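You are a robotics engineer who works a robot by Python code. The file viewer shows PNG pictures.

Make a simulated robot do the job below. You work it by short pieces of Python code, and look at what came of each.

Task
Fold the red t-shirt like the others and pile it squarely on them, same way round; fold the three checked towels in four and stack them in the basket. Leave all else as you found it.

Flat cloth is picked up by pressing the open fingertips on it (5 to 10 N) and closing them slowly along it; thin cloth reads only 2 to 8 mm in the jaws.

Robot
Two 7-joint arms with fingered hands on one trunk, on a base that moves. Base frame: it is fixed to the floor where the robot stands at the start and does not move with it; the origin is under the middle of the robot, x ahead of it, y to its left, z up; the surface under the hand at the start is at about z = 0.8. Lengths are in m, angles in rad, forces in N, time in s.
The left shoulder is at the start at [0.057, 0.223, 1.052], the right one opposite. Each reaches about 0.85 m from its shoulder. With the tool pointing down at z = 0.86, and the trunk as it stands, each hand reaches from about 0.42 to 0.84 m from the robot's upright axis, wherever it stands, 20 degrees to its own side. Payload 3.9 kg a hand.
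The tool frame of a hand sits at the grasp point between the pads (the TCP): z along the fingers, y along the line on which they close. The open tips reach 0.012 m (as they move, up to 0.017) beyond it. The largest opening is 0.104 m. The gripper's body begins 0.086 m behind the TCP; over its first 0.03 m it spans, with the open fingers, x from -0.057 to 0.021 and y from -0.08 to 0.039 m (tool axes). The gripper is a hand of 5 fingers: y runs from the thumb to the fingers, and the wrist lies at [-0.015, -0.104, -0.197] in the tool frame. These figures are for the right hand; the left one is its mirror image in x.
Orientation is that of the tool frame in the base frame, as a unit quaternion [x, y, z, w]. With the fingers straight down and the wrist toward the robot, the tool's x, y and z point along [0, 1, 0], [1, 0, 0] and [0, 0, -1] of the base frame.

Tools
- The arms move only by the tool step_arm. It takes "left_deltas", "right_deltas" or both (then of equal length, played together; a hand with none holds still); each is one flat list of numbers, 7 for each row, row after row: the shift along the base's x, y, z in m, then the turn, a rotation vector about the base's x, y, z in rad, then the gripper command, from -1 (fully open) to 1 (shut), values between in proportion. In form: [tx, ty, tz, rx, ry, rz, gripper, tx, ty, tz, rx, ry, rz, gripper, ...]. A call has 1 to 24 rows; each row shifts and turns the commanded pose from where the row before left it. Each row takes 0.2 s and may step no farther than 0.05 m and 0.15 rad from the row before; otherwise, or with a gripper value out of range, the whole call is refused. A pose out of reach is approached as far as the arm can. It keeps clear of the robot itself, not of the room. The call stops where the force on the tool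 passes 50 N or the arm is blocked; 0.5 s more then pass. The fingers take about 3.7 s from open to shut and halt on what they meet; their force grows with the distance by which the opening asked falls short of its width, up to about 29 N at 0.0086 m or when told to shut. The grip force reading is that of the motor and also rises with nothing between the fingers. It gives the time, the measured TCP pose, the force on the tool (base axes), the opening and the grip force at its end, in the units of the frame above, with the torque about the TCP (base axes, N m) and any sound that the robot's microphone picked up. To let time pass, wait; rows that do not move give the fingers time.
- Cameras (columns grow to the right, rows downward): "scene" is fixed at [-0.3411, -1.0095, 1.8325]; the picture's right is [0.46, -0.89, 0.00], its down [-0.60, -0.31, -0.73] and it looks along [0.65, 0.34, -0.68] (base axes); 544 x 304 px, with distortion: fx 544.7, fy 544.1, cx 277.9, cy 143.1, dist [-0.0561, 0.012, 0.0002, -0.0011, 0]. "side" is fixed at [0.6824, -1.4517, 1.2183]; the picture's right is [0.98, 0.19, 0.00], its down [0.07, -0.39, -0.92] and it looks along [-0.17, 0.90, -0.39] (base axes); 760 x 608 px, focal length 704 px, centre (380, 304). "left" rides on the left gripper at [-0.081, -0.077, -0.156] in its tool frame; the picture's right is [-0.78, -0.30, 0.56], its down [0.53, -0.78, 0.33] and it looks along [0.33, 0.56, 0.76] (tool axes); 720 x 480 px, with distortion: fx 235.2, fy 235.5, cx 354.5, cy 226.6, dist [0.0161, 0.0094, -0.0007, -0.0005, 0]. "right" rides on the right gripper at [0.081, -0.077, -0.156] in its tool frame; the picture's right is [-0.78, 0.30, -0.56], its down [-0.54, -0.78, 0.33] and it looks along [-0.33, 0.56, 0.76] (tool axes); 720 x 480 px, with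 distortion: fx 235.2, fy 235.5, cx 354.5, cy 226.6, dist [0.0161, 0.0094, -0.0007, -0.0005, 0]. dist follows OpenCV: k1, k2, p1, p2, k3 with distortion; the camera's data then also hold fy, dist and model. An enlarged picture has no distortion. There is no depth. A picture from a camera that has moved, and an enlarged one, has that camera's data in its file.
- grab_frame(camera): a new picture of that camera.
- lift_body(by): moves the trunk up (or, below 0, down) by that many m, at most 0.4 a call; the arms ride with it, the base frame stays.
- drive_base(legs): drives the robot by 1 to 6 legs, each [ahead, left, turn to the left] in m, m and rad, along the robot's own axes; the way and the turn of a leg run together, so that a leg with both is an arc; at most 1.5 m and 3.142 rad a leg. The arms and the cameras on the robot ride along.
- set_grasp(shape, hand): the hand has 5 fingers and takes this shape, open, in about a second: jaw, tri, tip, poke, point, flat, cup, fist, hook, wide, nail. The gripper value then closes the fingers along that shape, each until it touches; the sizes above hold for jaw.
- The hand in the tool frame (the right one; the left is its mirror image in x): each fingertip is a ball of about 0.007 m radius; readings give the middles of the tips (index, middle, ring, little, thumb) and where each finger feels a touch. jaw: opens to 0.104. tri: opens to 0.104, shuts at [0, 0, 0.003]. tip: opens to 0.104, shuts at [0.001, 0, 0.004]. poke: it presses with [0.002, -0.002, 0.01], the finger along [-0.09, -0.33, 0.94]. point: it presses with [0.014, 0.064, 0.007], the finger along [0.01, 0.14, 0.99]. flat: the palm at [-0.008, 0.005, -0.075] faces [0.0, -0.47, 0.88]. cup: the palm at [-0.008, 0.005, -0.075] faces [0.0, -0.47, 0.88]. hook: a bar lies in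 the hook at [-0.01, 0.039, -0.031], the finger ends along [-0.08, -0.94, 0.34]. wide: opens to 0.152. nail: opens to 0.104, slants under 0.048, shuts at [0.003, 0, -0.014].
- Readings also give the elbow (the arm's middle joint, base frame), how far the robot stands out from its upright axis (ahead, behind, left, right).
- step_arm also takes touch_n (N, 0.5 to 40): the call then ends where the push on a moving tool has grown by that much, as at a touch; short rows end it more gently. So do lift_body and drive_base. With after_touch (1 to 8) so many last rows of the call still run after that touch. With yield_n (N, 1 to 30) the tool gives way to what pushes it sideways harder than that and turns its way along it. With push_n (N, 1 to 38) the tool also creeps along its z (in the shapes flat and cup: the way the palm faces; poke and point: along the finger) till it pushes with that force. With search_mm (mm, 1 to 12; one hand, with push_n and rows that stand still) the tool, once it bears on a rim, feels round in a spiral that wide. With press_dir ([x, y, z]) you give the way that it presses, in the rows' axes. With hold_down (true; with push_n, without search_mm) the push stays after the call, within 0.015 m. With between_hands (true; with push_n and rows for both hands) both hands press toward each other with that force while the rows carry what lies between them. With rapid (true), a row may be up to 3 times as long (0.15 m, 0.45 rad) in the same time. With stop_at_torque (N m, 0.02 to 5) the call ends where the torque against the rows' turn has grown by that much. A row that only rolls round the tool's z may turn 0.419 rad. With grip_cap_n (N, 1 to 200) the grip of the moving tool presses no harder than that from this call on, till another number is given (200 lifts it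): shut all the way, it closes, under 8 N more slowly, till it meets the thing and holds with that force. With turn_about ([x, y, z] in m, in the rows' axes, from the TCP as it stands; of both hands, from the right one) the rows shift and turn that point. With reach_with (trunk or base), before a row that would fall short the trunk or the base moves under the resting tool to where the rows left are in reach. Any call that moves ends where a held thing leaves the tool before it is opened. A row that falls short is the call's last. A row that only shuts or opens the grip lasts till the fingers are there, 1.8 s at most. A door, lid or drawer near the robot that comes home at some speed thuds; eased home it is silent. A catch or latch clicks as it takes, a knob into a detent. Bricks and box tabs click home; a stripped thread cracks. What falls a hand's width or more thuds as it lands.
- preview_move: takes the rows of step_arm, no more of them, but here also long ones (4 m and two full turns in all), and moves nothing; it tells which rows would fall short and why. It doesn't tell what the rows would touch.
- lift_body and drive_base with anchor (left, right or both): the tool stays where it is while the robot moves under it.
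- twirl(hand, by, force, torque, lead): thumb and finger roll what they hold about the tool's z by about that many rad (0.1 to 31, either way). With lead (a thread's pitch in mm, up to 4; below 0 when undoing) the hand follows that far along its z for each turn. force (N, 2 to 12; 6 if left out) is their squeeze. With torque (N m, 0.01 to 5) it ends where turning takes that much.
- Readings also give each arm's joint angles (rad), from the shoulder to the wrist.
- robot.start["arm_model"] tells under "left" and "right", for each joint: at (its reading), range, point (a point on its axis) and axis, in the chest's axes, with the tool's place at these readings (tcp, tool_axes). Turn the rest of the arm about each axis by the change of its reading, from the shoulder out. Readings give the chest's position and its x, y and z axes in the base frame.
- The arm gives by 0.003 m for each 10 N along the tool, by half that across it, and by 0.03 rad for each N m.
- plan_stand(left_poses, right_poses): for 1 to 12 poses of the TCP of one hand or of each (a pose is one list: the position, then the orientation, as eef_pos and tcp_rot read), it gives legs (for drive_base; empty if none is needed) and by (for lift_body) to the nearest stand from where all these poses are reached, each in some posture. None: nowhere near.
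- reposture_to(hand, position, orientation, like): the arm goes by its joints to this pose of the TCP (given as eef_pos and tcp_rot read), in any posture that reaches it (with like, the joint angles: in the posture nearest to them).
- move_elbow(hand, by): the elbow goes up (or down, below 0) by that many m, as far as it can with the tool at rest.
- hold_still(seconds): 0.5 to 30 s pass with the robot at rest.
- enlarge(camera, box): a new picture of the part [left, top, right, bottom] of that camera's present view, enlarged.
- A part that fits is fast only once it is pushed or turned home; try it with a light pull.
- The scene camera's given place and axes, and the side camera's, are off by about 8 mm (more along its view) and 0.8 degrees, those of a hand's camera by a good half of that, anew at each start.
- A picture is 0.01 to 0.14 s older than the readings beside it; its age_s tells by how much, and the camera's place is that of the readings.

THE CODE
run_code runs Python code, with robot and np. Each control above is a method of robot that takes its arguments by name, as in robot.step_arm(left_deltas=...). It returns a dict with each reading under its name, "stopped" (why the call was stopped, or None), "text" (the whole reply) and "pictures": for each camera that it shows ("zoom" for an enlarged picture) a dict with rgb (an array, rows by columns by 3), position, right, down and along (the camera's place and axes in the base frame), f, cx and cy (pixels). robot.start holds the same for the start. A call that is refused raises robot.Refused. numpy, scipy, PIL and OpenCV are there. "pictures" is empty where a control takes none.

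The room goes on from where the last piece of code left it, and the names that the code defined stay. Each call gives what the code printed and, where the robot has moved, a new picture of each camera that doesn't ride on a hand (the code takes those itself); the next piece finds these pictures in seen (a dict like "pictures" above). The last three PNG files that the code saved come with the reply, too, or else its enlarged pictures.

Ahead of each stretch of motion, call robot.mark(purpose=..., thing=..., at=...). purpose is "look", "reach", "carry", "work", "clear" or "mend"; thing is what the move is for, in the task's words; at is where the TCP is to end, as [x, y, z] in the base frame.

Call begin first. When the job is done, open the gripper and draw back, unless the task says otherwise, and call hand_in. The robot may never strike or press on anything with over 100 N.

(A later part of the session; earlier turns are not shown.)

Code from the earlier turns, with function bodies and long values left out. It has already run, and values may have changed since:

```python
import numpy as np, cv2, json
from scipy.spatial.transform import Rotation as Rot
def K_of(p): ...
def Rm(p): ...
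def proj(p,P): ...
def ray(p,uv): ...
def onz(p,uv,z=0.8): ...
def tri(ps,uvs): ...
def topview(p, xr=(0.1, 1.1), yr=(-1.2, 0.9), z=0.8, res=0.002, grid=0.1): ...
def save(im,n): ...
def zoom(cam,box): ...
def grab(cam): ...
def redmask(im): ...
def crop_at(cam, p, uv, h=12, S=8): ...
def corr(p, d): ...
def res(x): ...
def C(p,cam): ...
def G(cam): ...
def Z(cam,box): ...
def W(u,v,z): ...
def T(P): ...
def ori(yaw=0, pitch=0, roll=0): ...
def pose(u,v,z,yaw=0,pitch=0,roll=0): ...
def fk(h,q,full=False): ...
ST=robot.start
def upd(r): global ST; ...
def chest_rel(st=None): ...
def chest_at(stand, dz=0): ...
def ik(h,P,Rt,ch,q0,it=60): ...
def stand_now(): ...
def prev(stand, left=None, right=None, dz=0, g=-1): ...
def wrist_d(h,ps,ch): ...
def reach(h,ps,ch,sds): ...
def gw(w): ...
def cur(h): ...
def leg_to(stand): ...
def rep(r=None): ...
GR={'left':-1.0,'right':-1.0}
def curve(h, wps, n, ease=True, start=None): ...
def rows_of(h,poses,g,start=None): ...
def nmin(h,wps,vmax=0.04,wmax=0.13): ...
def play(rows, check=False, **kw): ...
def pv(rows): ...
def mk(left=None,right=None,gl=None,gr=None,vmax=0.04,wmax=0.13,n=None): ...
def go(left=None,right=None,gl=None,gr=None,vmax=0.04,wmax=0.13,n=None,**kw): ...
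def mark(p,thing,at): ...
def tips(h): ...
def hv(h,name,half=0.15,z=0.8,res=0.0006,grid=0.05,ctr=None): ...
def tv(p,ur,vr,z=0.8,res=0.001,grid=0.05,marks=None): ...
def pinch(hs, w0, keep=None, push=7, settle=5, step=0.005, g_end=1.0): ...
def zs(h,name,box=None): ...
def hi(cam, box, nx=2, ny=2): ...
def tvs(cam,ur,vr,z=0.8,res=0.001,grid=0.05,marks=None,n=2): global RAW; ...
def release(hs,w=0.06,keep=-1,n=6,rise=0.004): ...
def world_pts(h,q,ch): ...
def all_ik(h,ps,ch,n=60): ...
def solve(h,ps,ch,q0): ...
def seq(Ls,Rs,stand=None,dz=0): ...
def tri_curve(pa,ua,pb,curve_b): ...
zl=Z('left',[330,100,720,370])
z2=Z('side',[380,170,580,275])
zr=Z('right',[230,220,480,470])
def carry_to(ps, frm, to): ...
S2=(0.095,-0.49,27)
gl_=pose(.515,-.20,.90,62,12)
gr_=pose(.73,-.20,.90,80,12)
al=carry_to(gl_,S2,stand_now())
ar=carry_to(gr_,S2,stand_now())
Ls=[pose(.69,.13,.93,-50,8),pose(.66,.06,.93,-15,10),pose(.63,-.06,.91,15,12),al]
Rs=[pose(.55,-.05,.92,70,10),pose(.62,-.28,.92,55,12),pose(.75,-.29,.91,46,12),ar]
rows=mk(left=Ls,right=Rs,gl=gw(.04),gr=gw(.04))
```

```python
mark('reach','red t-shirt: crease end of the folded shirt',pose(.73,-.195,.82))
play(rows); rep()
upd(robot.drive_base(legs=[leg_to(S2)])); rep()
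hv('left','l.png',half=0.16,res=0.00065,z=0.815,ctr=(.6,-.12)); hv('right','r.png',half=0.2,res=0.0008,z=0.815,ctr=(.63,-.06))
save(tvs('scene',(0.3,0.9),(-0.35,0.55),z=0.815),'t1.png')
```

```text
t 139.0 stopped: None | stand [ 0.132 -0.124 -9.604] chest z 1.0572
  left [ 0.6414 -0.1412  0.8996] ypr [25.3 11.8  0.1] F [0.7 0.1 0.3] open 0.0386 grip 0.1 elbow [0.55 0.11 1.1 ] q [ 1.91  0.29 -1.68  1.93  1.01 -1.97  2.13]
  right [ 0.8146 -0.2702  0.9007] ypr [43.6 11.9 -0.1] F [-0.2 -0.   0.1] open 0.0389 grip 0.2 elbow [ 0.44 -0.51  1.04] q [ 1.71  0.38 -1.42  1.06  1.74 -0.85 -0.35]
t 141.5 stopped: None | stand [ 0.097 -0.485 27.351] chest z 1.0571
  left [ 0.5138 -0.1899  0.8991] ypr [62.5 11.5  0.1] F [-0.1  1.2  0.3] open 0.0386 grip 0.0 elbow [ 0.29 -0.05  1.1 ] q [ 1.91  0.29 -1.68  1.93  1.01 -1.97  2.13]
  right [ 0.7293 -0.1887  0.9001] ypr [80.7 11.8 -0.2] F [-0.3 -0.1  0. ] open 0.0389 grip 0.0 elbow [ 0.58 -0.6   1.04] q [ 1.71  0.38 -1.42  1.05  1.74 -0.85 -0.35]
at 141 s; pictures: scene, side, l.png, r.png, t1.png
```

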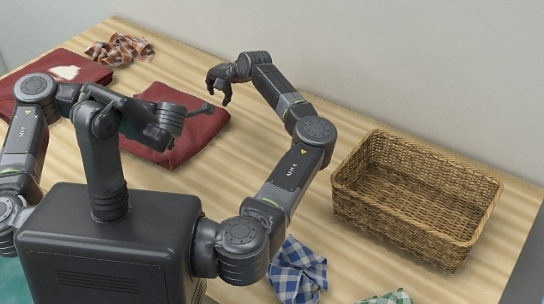

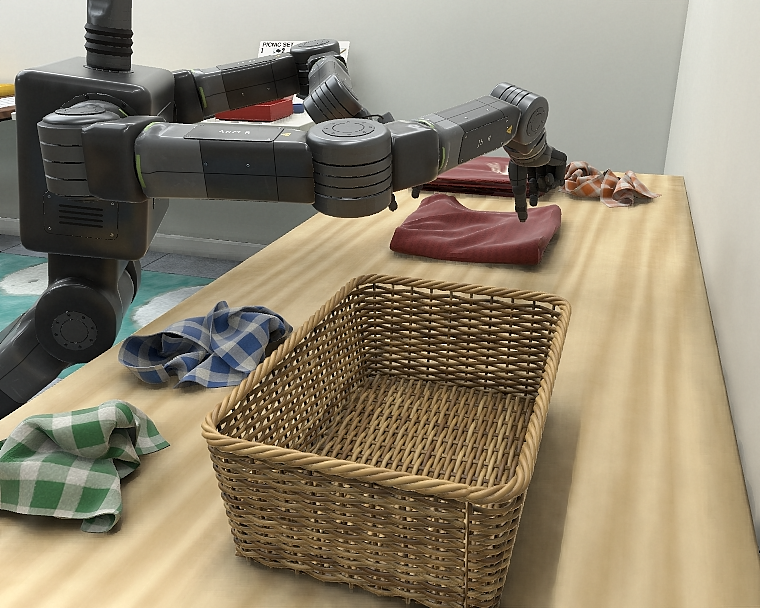

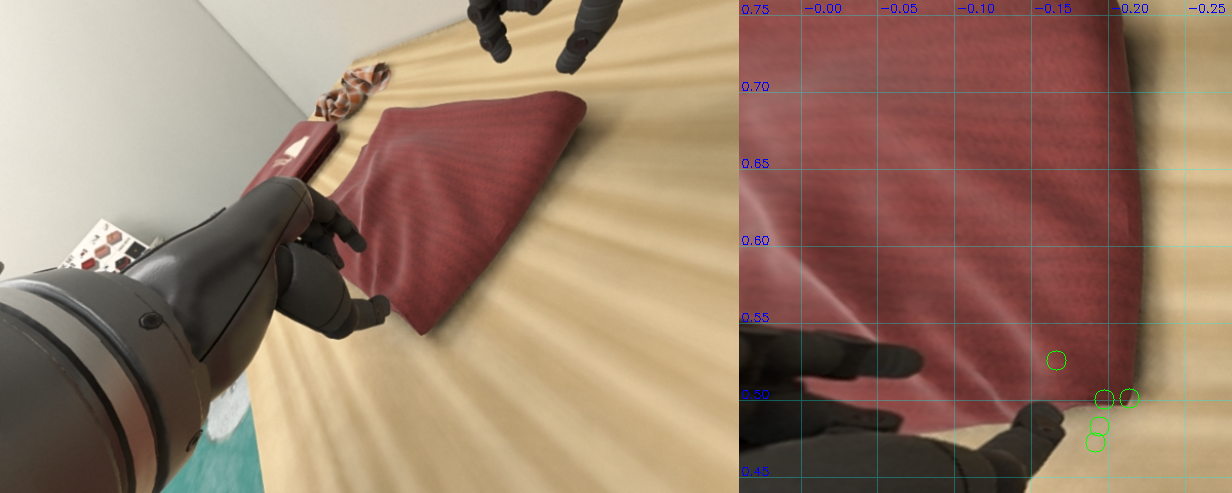

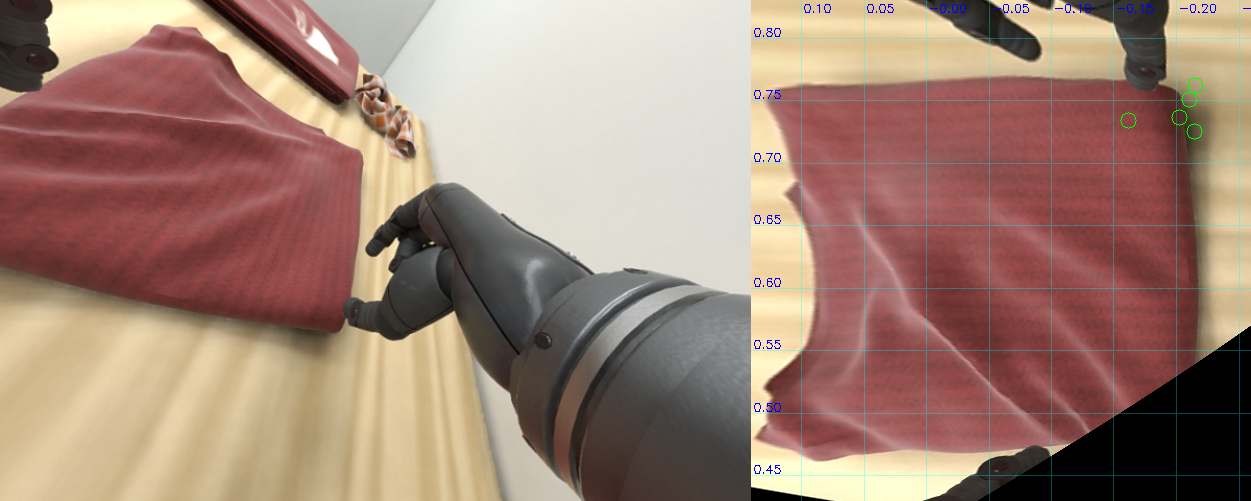

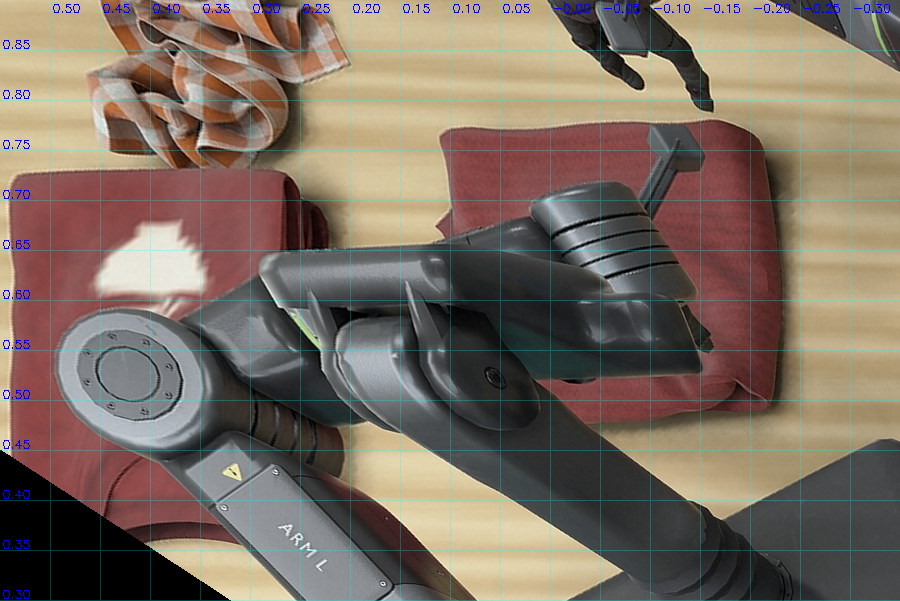

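```python
pl=pose(.524,-.204,.821,62,9); pr=pose(.731,-.193,.821,80,9)
mark('reach','red t-shirt: crease end of the folded shirt',pr)
go(left=[pose(.524,-.204,.865,62,10),pl],right=[pose(.731,-.193,.865,80,10),pr],vmax=0.02)
r=pinch(['left','right'],{'left':.04,'right':.04},keep={'left':0.3,'right':0.3},push=6,settle=4,step=0.004)
zs('left','l.png',[310,210,470,350]); zs('right','r.png',[260,210,420,350])
z2=Z('side',[370,190,570,285]); save(z2['rgb'],'z2.png')
```

```text
t 144.1 stopped: None | stand [ 0.097 -0.486 27.351] chest z 1.0573
  left [ 0.5242 -0.2054  0.817 ] ypr [62.   9.2 -0.1] F [-0.1 -0.5  4.9] open 0.0393 grip 0.1 elbow [ 0.31 -0.07  1.1 ] q [ 1.91  0.2  -1.93  1.86  1.02 -1.74  2.28]
  right [ 0.7306 -0.1935  0.8167] ypr [80.   9.2  0.1] F [-0.5 -1.   4.2] open 0.0399 grip 0.1 elbow [ 0.57 -0.59  1.01] q [ 1.59  0.35 -1.45  1.    1.7  -0.78 -0.4 ]
   left_touch [None, None, None, None, [-0.004, -0.0318, 0.0117]]
   right_touch [None, None, None, None, [0.0036, -0.0313, 0.0126]]
t 149.6 stopped: None | stand [ 0.097 -0.486 27.351] chest z 1.0572
  left [ 0.5271 -0.1999  0.8155] ypr [62.1  9.5 -0.3] F [0.7 0.2 7.3] open 0.0079 grip 29.3 elbow [ 0.31 -0.07  1.1 ] q [ 1.9   0.21 -1.93  1.85  1.01 -1.73  2.27]
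  right [ 0.7316 -0.1878  0.815 ] ypr [80.1  9.4  0.1] F [-1.1 -1.2  5.7] open 0.0092 grip 29.3 elbow [ 0.57 -0.59  1.  ] q [ 1.58  0.33 -1.44  0.96  1.71 -0.78 -0.42]
at 150 s; pictures: scene, side, l.png, r.png, z2.png
```

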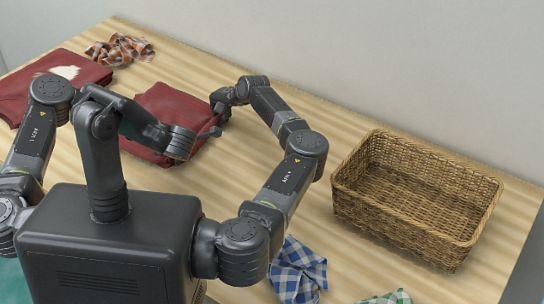

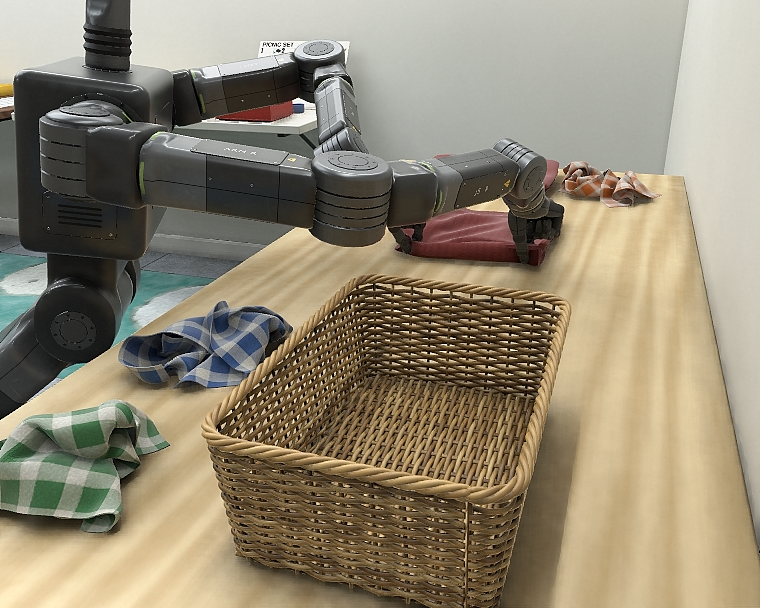

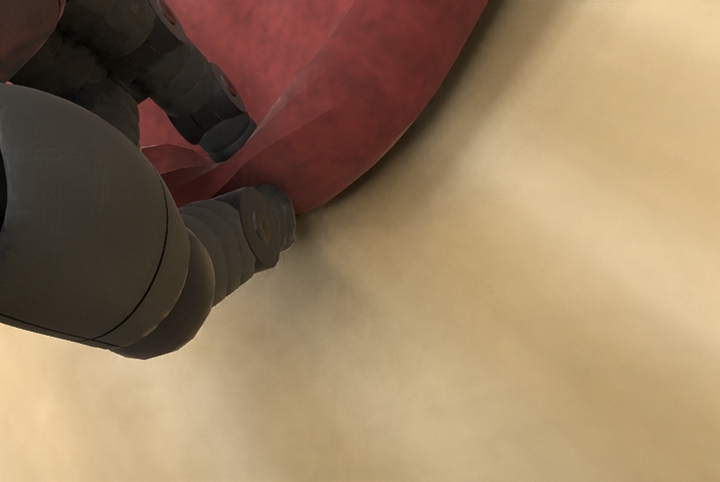

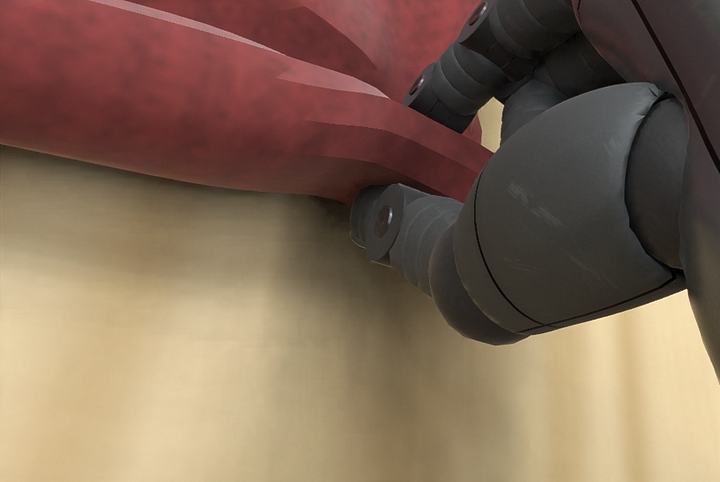

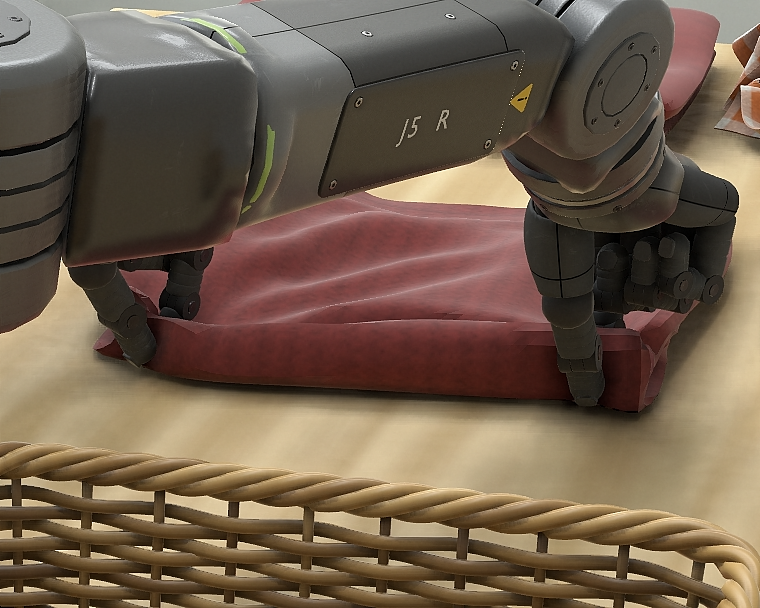

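```python
mark('carry','red t-shirt: onto the pile',pose(.68,.26,.87))
upd(robot.lift_body(by=0.2)); rep(); print(ST['chest axes'],ST['chest position'],ST['trunk travel left (down, up)'], chest_rel())
z2=Z('side',[330,90,600,290]); save(z2['rgb'],'z2.png')
save(G('left')['rgb'],'l.png'); save(G('right')['rgb'],'r.png')
```

```text
t 152.9 stopped: None | stand [ 0.097 -0.486 27.351] chest z 1.2612
  left [ 0.5269 -0.1998  1.0111] ypr [62.   9.1  0.1] F [ 0.4 -0.  -0.3] open 0.0076 grip 28.4 elbow [ 0.25 -0.09  1.15] q [ 1.19  0.22 -1.34  1.68  0.4  -1.98  1.73]
  right [ 0.7334 -0.1868  1.0093] ypr [80.2  9.  -0.1] F [-0.5  0.  -0.7] open 0.0089 grip 29.6 elbow [ 0.49 -0.51  1.19] q [ 1.3  -0.01 -0.63  0.4   1.16 -1.02 -0.83]
[[0.9429, 0.333, -0.0045], [-0.333, 0.9429, 0.0001], [0.0042, 0.0014, 1.0]] [0.0039, -0.4989, 1.2612] [-0.375, 0.016] (array([-0.02401428,  0.00372619,  1.2612    ]), array([[ 9.99968607e-01, -3.49221614e-03,  4.42673927e-03],
       [ 3.49221614e-03,  9.99968607e-01, -6.30828501e-05],
       [-4.50000000e-03,  1.00000000e-04,  1.00000000e+00]]))
at 154 s; pictures: scene, side, z2.png, l.png, r.png
```

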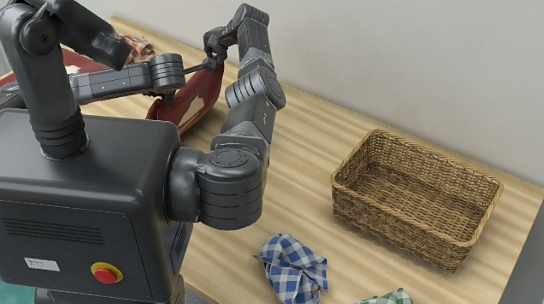

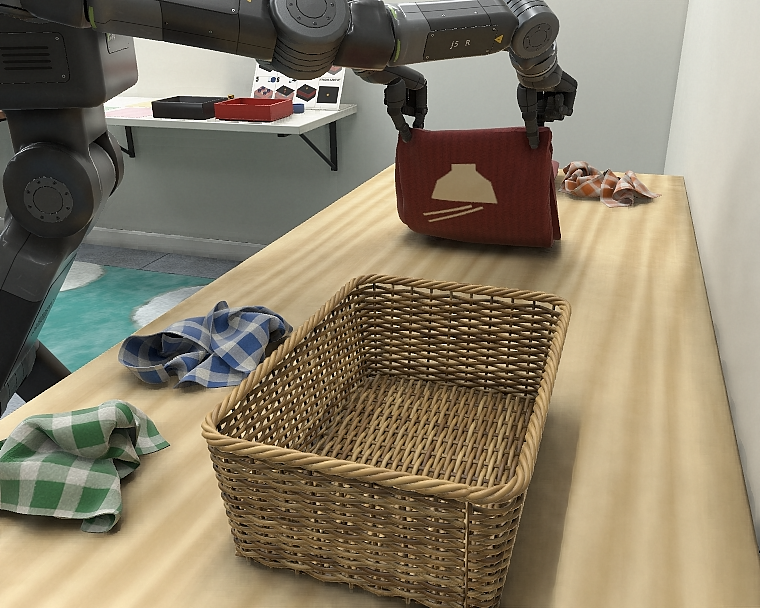

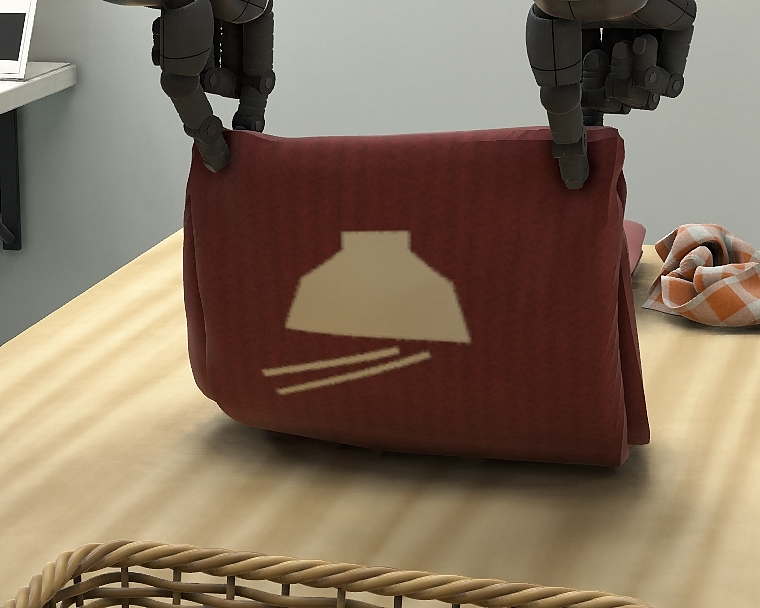

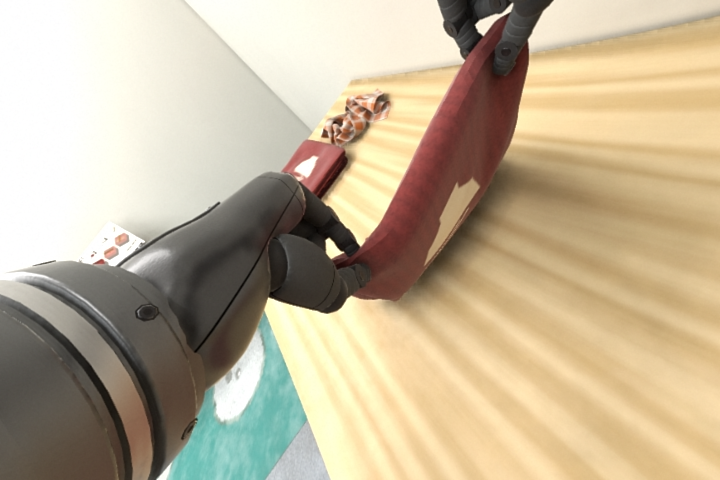

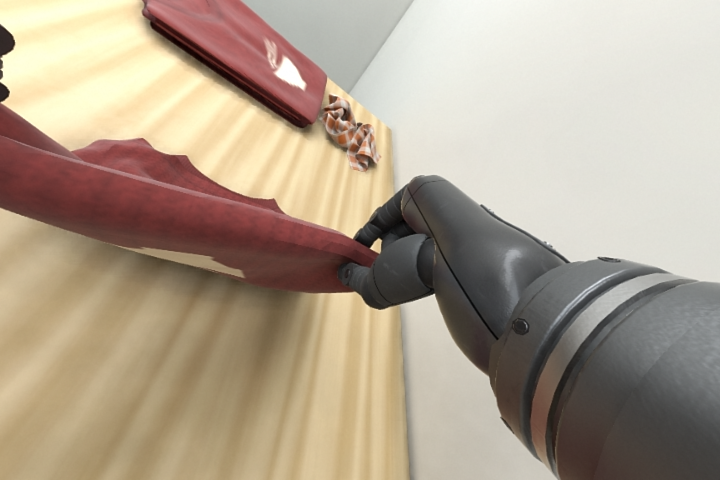

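```python
S3=(-0.03,0.37,0)
sep=np.linalg.norm(np.array(ST['left_eef_pos'])-ST['right_eef_pos']); print(sep)
fl=carry_to(pose(.40,.37+sep/2,1.235,-20,15),S3,stand_now()); fr=carry_to(pose(.40,.37-sep/2,1.235,5,15),S3,stand_now())
ml=(np.array(ST['left_eef_pos'])+ST['right_eef_pos'])/2; m0=T(ml); m1=T((np.array(fl[:3])+fr[:3])/2)
d0=T(np.array(ST['right_eef_pos'])-ST['left_eef_pos']); a0=np.degrees(np.arctan2(d0[1],d0[0])); a1=stand_now()[2]-90
n=30; t=np.arange(1,n+1)/n; sm=lambda x:np.clip(x,0,1)**2*(3-2*np.clip(x,0,1))
sz=sm(t/0.6); sr=sm((t-0.35)/0.65); Ls=[];Rs=[]
for a,b_ in zip(sz,sr):
    m=m0+(m1-m0)*[b_,b_,a]; m[1]+=0.05*a*(1-b_); an=np.radians(a0+(a1-a0)*b_); d=np.array([np.cos(an),np.sin(an),0])*sep/2
    hd=stand_now()[2]
    Ls.append(pose(*(m-d),62+(hd-20-62)*b_,9+6*a)); Rs.append(pose(*(m+d),80+(hd+5-80)*b_,9+6*a))
rows={'left':rows_of('left',Ls,1),'right':rows_of('right',Rs,1)}
print(pv(rows), np.abs(rows['left'][:,:6]).max(0))
```

```text
0.20695076709207916
[] [0.00852979 0.00410812 0.01865624 0.00702203 0.00512055 0.07325655]
at 154 s; pictures: scene, side
```

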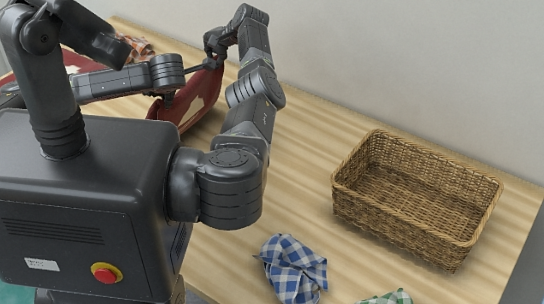

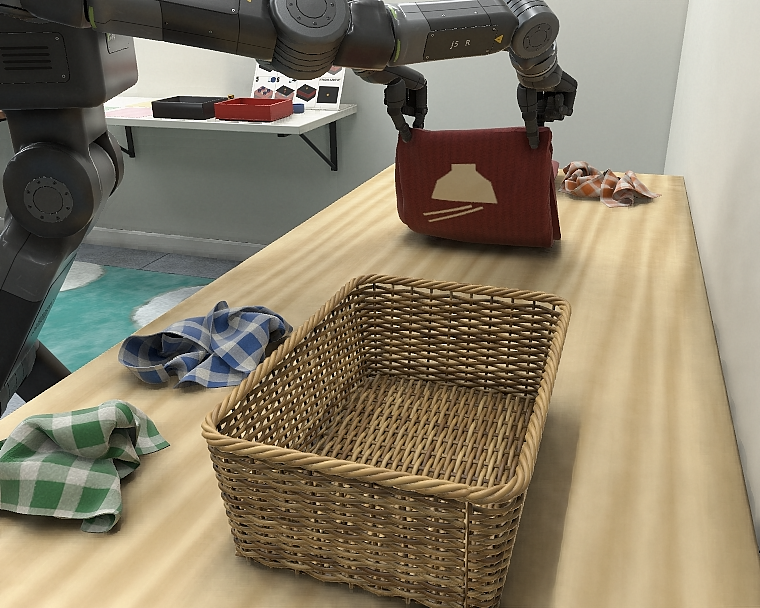

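```python
play(rows); rep()
save(G('left')['rgb'],'l.png'); save(G('right')['rgb'],'r.png')
z2=Z('side',[230,0,560,290]); save(z2['rgb'],'z2.png')
```

```text
t 161.1 stopped: None | stand [ 0.097 -0.486 27.351] chest z 1.2605
  left [ 0.4519 -0.2066  1.1771] ypr [14.5 13.4 -0.3] F [ 0.3  0.5 -0.6] open 0.0073 grip 29.2 elbow [0.14 0.02 1.29] q [ 1.69  0.72 -1.39  2.22  0.96 -1.46  1.28]
  right [ 0.5451 -0.363   1.1599] ypr [38.5 13.2 -0.1] F [ 0.   0.  -0.8] open 0.0083 grip 28.6 elbow [ 0.51 -0.69  1.13] q [ 1.08  0.52 -0.73  2.22  0.65 -1.83  0.87]
at 162 s; pictures: scene, side, l.png, r.png, z2.png
```

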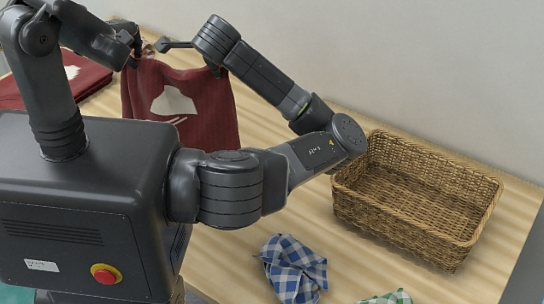

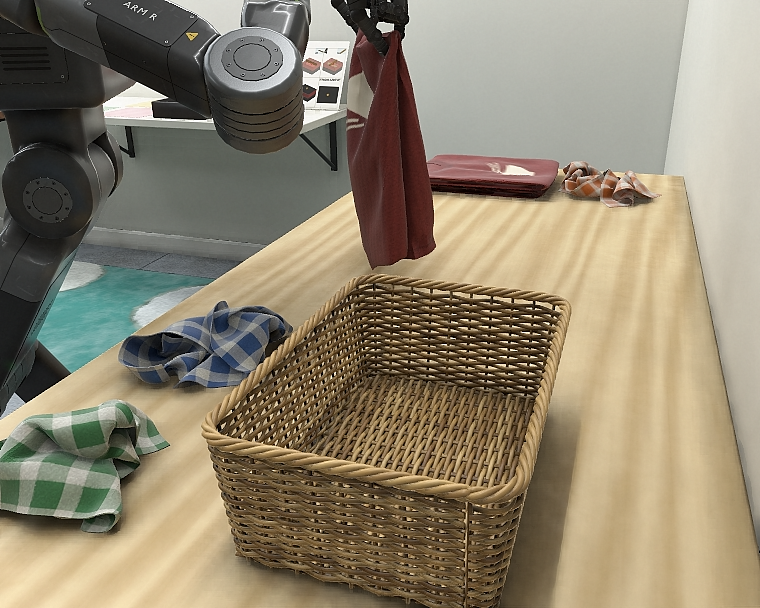

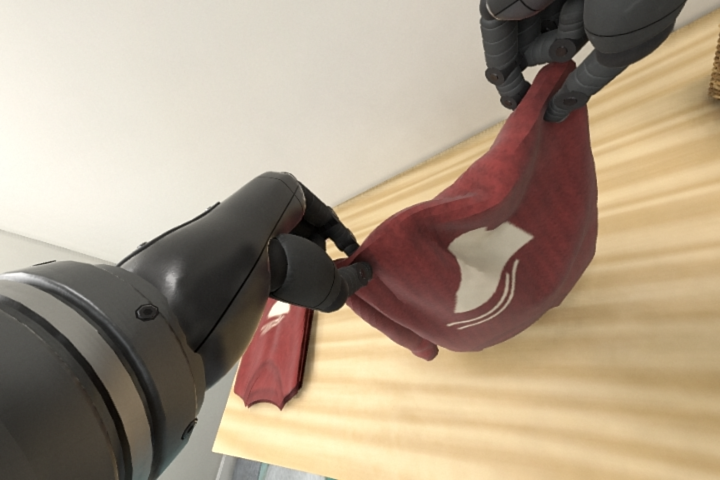

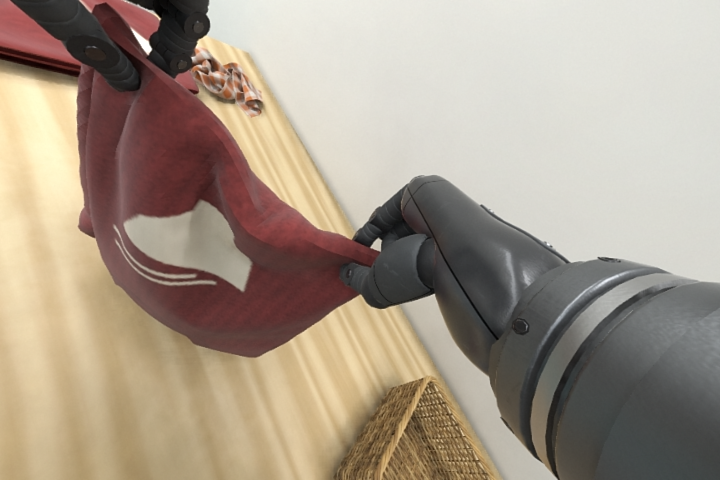

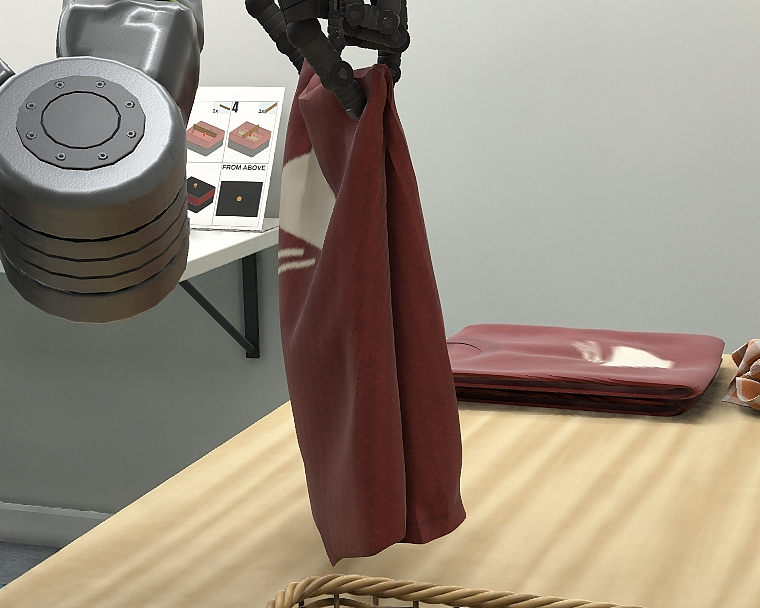

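```python
LOG=[]
def play(rows,**kw):
    n=len(next(iter(rows.values()))); parts=int(np.ceil(n/24)); idx=np.array_split(np.arange(n),parts)
    tgt={}
    for h,r in rows.items():
        p=np.array(cur(h)[:3]); R=Rot.from_quat(cur(h)[3:]); out=[]
        for x in r: p=p+x[:3]; R=Rot.from_rotvec(x[3:6])*R; out.append((p,R))
        tgt[h]=out
    for k,ii in enumerate(idx):
        a={h+'_deltas':[float(x) for x in r[ii].ravel()] for h,r in rows.items()}
        r=upd(robot.step_arm(**a,**kw)); LOG.append(r['text'])
        for h in rows: GR[h]=float(rows[h][ii[-1],6])
        if r['stopped'] or any('short' in k_ for k_ in r): print('!!',r['stopped'],[(k_,v) for k_,v in r.items() if 'short' in k_]); break
        if not kw.get('push_n') and not kw.get('touch_n'):
            err={h:float(np.linalg.norm(np.array(r[h+'_eef_pos'])-tgt[h][ii[-1]][0])) for h in rows}
            if max(err.values())>0.012:
                print('!! off target',err); print(r['text']); break
    return r
fl=carry_to(pose(.40,.37+.105,1.235,-20,15),S3,stand_now()); fr=carry_to(pose(.40,.37-.105,1.235,5,15),S3,stand_now())
go(left=[fl],right=[fr],gl=1,gr=1,vmax=0.02); rep()
print(leg_to(S3))
z2=Z('side',[230,0,560,290]); save(z2['rgb'],'z2.png')
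```

```text
t 163.4 stopped: None | stand [ 0.097 -0.486 27.351] chest z 1.2616
  left [ 0.4307 -0.1945  1.2349] ypr [ 7.7 14.8  0.1] F [ 0.4  0.5 -1.1] open 0.0073 grip 28.8 elbow [0.1  0.03 1.31] q [ 1.78  0.83 -1.28  2.22  1.16 -1.4   1.08]
  right [ 0.5272 -0.3812  1.2347] ypr [32.7 15.  -0.1] F [-0.3  0.4 -0.9] open 0.0083 grip 28.7 elbow [ 0.54 -0.7   1.23] q [ 1.43  0.59 -0.87  2.24  0.89 -1.93  1.13]
[0.07955837073444366, 0.8696891689785855, -0.47737166941154074]
at 164 s; pictures: scene, side, z2.png
```

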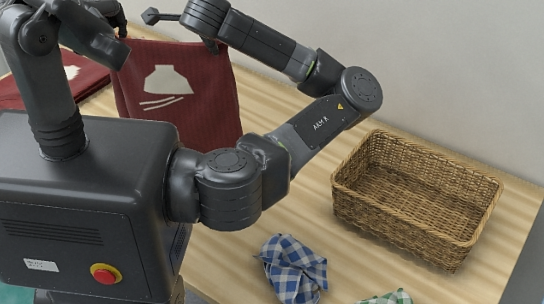

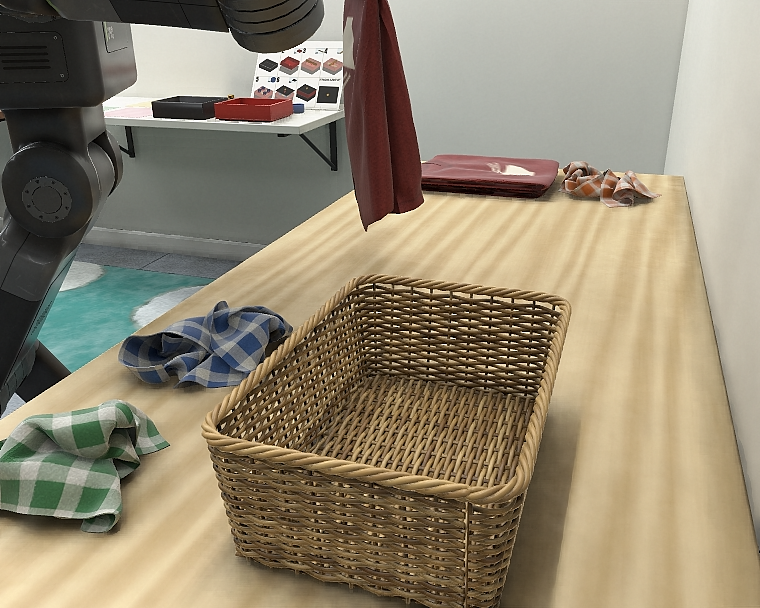

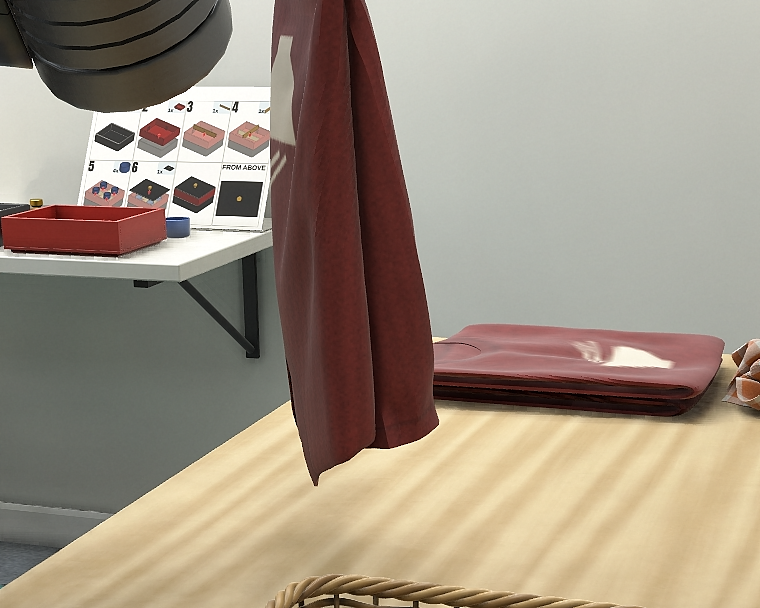

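```python
upd(robot.drive_base(legs=[leg_to(S3)])); rep()
upd(robot.hold_still(seconds=0.8))
pL=G('left'); pR=G('right')
save(pL['rgb'],'l.png'); save(pR['rgb'],'r.png')
z2=Z('side',[340,10,590,210]); save(z2['rgb'],'z2.png')
```

```text
t 170.6 stopped: None | stand [-0.046  0.397  0.995] chest z 1.2616
  left [0.3798 0.5068 1.2348] ypr [-18.8  14.8  -0.1] F [ 0.2 -0.2 -0.6] open 0.0073 grip 29.2 elbow [0.18 0.85 1.31] q [ 1.78  0.83 -1.28  2.22  1.16 -1.4   1.08]
  right [0.383  0.2968 1.2347] ypr [ 6.1 15.  -0.1] F [-0.1  0.5 -0.7] open 0.0083 grip 29.1 elbow [0.25 0.01 1.23] q [ 1.43  0.59 -0.87  2.24  0.89 -1.93  1.13]
at 172 s; pictures: scene, side, l.png, r.png, z2.png
```

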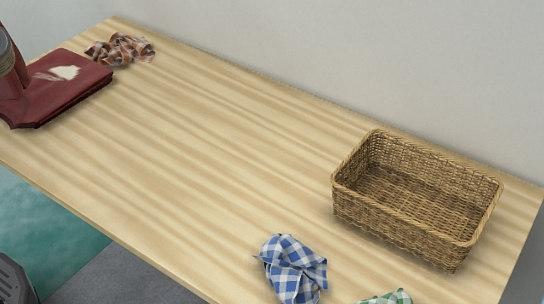

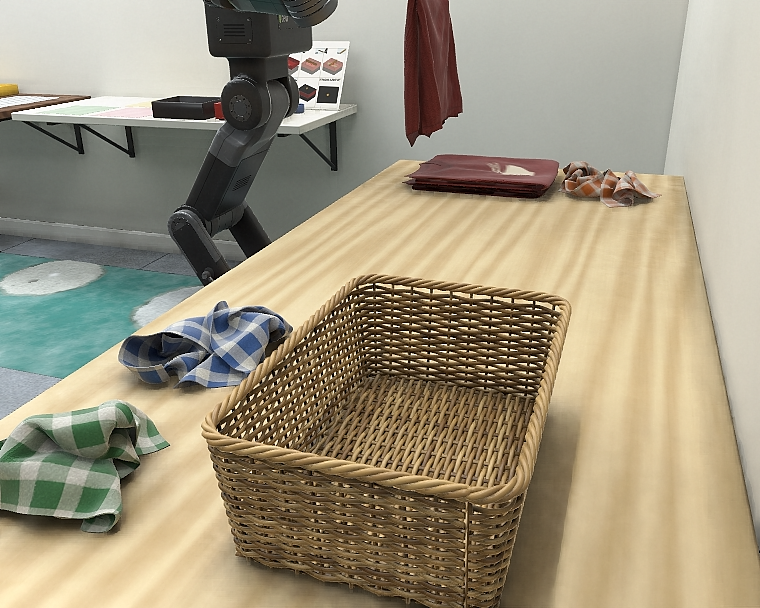

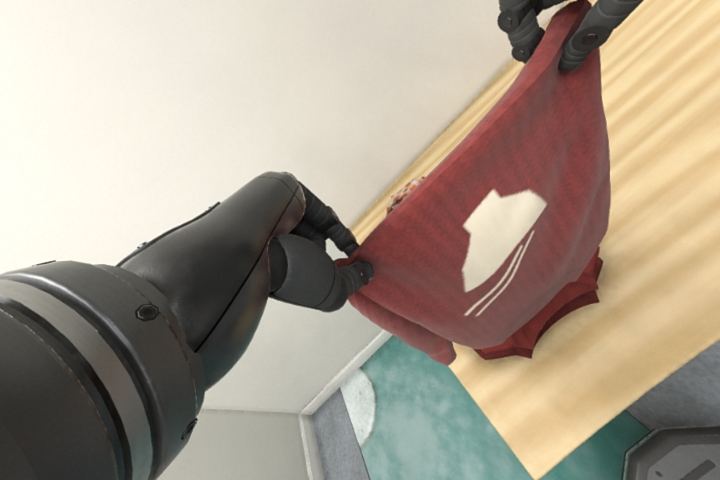

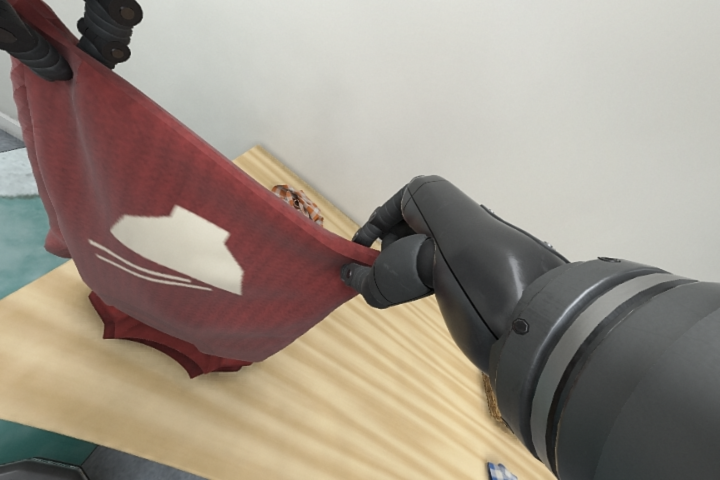

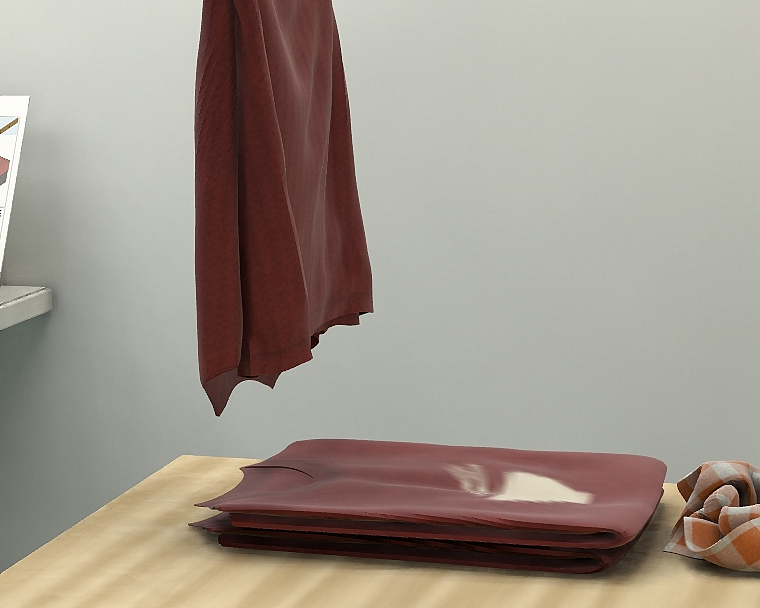

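```python
def onv(p,uv,v):
    r=T(ray(p,uv)[0]); o=T(p['position']); return o+r*((v-o[1])/r[1])
def onu(p,uv,u):
    r=T(ray(p,uv)[0]); o=T(p['position']); return o+r*((u-o[0])/r[0])
for nm,uv,v in [('tipR',(219,415),.326),('tipL',(273,388),.478),('hemR',(313,357),.27),('hemR2',(252,376),.265),('shR',(240,368),.265),('hemL',(372,310),.535),('pile tipR',(195,505),.29),('pile foldR',(632,535),.238),('pile foldL',(666,465),.503),('pile shR',(228,511),.238)]:
    print(nm,np.round(onv(z2,uv,v),3))
zl=Z('left',[440,240,640,380]); zr=Z('right',[60,270,270,410])
save(zl['rgb'],'l.png'); save(zr['rgb'],'r.png')
print(T(tri([pL,pR],[(531,357),(105,338)])[0]),T(tri([pL,pR],[(598,303),(190,378)])[0]))
```

```text
tipR [0.376 0.326 0.889]
tipL [0.379 0.478 0.885]
hemR [0.467 0.27  0.947]
hemR2 [0.421 0.265 0.932]
shR [0.411 0.265 0.938]
hemL [0.452 0.535 0.946]
pile tipR [0.367 0.29  0.824]
pile foldR [0.718 0.238 0.833]
pile foldL [0.715 0.503 0.83 ]
pile shR [0.41  0.238 0.833]
[0.35248236 0.4546837  0.81937651] [0.35108138 0.31465012 0.81076935]
at 172 s; pictures: l.png, r.png
```

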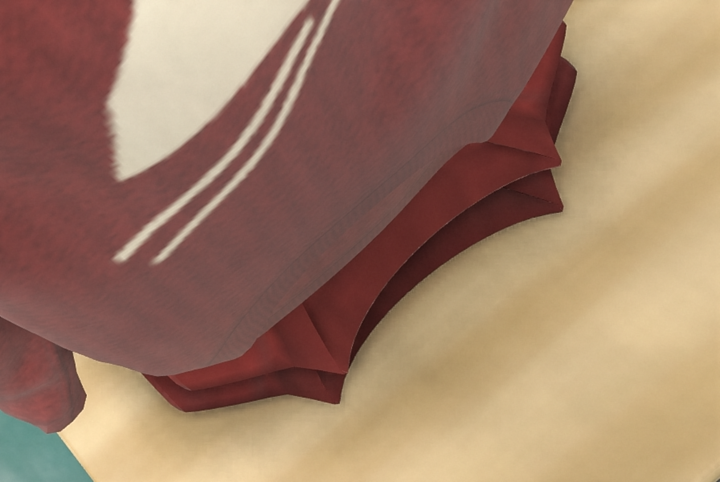

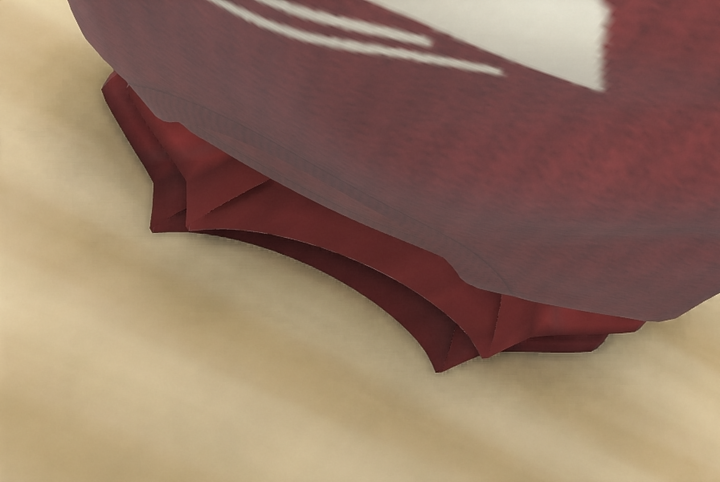

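```python
for nm,a,b in [('topL',(347,372),(187,229)),('topR',(560,165),(486,358)),('botL',(340,403),(152,231)),('botR',(563,211),(438,373)),('myL',(240,357),(165,121)),('myR',(487,142),(462,282)),('botshL',(185,411),(102,90)),('botshR',(577,72),(597,351))]:
    X,e=tri([zl,zr],[a,b]); print(nm,np.round(T(X),3),np.round(e,1))
save(tvs('scene',(0.3,0.8),(0.1,0.6),z=0.836,res=0.0007),'t1.png')
```

```text
topL [0.353 0.442 0.841] [1.  1.2]
topR [0.362 0.298 0.824] [0.1 0.1]
botL [0.351 0.455 0.821] [0.3 0.5]
botR [0.351 0.312 0.808] [0.6 0.7]
myL [0.373 0.473 0.889] [0.9 1.1]
myR [0.361 0.337 0.927] [0.4 0.2]
botshL [0.387 0.514 0.83 ] [1.6 2. ]
botshR [0.389 0.245 0.807] [1.3 0.9]
at 172 s; pictures: t1.png
```

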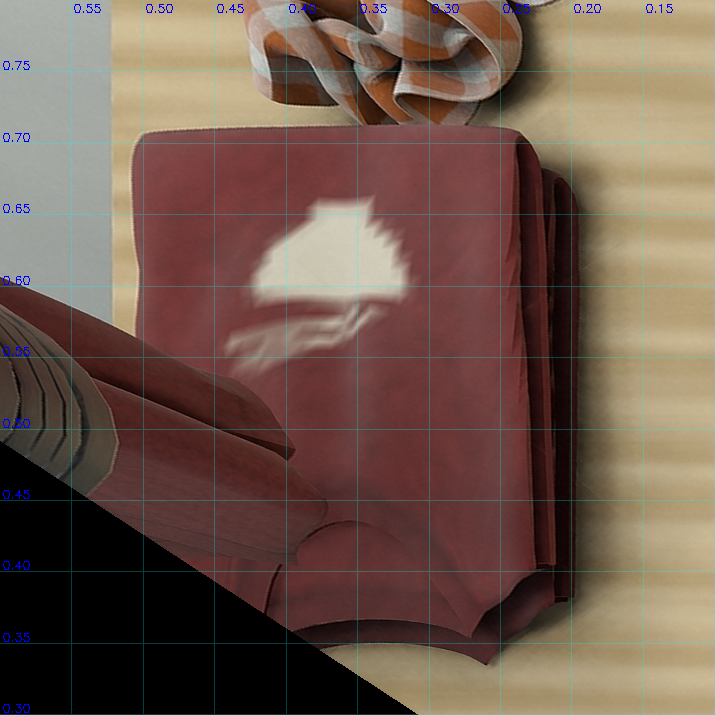

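```python
VL,VR=0.37+0.104,0.37-0.106
mark('carry','red t-shirt: onto the pile',pose(.69,VR,.865))
go(left=[pose(.358,VL,1.235,-20,8)],right=[pose(.358,VR,1.235,5,8)],gl=1,gr=1,vmax=0.012); rep()
upd(robot.lift_body(by=-0.08)); rep(); print(chest_rel())
go(left=[pose(.364,VL,1.14,-20,8),pose(.385,VL,1.118,-20,8)],right=[pose(.364,VR,1.14,5,8),pose(.385,VR,1.118,5,8)],gl=1,gr=1,vmax=0.012); rep()
z2=Z('side',[370,70,590,210]); save(z2['rgb'],'z2.png')
save(G('left')['rgb'],'l.png'); save(G('right')['rgb'],'r.png')
```

```text
t 173.2 stopped: None | stand [-0.046  0.397  0.995] chest z 1.2611
  left [0.3582 0.4733 1.2347] ypr [-19.9   7.8   0.1] F [0.5 0.2 0.1] open 0.0073 grip 28.3 elbow [0.21 0.82 1.33] q [ 1.83  0.7  -1.28  2.16  1.28 -1.49  1.12]
  right [0.3582 0.2631 1.2344] ypr [5.2 8.3 0. ] F [ 0.   0.6 -0.9] open 0.0083 grip 29.4 elbow [ 0.23 -0.03  1.27] q [ 1.55  0.74 -0.93  2.26  1.14 -1.88  1.2 ]
t 175.0 stopped: None | stand [-0.046  0.397  0.995] chest z 1.1824
  left [0.3577 0.4735 1.1563] ypr [-19.9   8.    0.2] F [-0.1 -0.2 -0.4] open 0.0073 grip 28.8 elbow [0.25 0.79 1.19] q [ 1.58  0.59 -0.95  2.19  1.17 -1.76  1.05]
  right [0.3578 0.2634 1.156 ] ypr [ 5.2  8.  -0.1] F [ 0.   0.4 -0.8] open 0.0083 grip 29.2 elbow [ 0.25 -0.01  1.16] q [ 1.49  0.66 -0.79  2.28  1.1  -2.01  1.17]
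(array([-1.97707964e-02,  9.62086042e-04,  1.18240000e+00]), array([[ 9.99397751e-01, -5.87667524e-04,  3.50025074e-02],
       [ 6.12690224e-04,  1.00000551e+00, -2.72898659e-04],
       [-3.50000000e-02,  3.00000000e-04,  9.99400000e-01]]))
t 177.1 stopped: None | stand [-0.046  0.397  0.995] chest z 1.1813
  left [0.3849 0.4738 1.1174] ypr [-20.3   8.2  -0.2] F [-0.2  0.1 -0.5] open 0.0073 grip 29.3 elbow [0.24 0.8  1.16] q [ 1.49  0.62 -1.    2.17  1.06 -1.66  1.  ]
  right [0.3851 0.2642 1.1174] ypr [4.7 8.2 0. ] F [-0.1  0.4 -0.4] open 0.0083 grip 28.9 elbow [ 0.23 -0.04  1.18] q [ 1.54  0.78 -1.04  2.26  1.05 -1.77  1.21]
at 178 s; pictures: scene, side, z2.png, l.png, r.png
```

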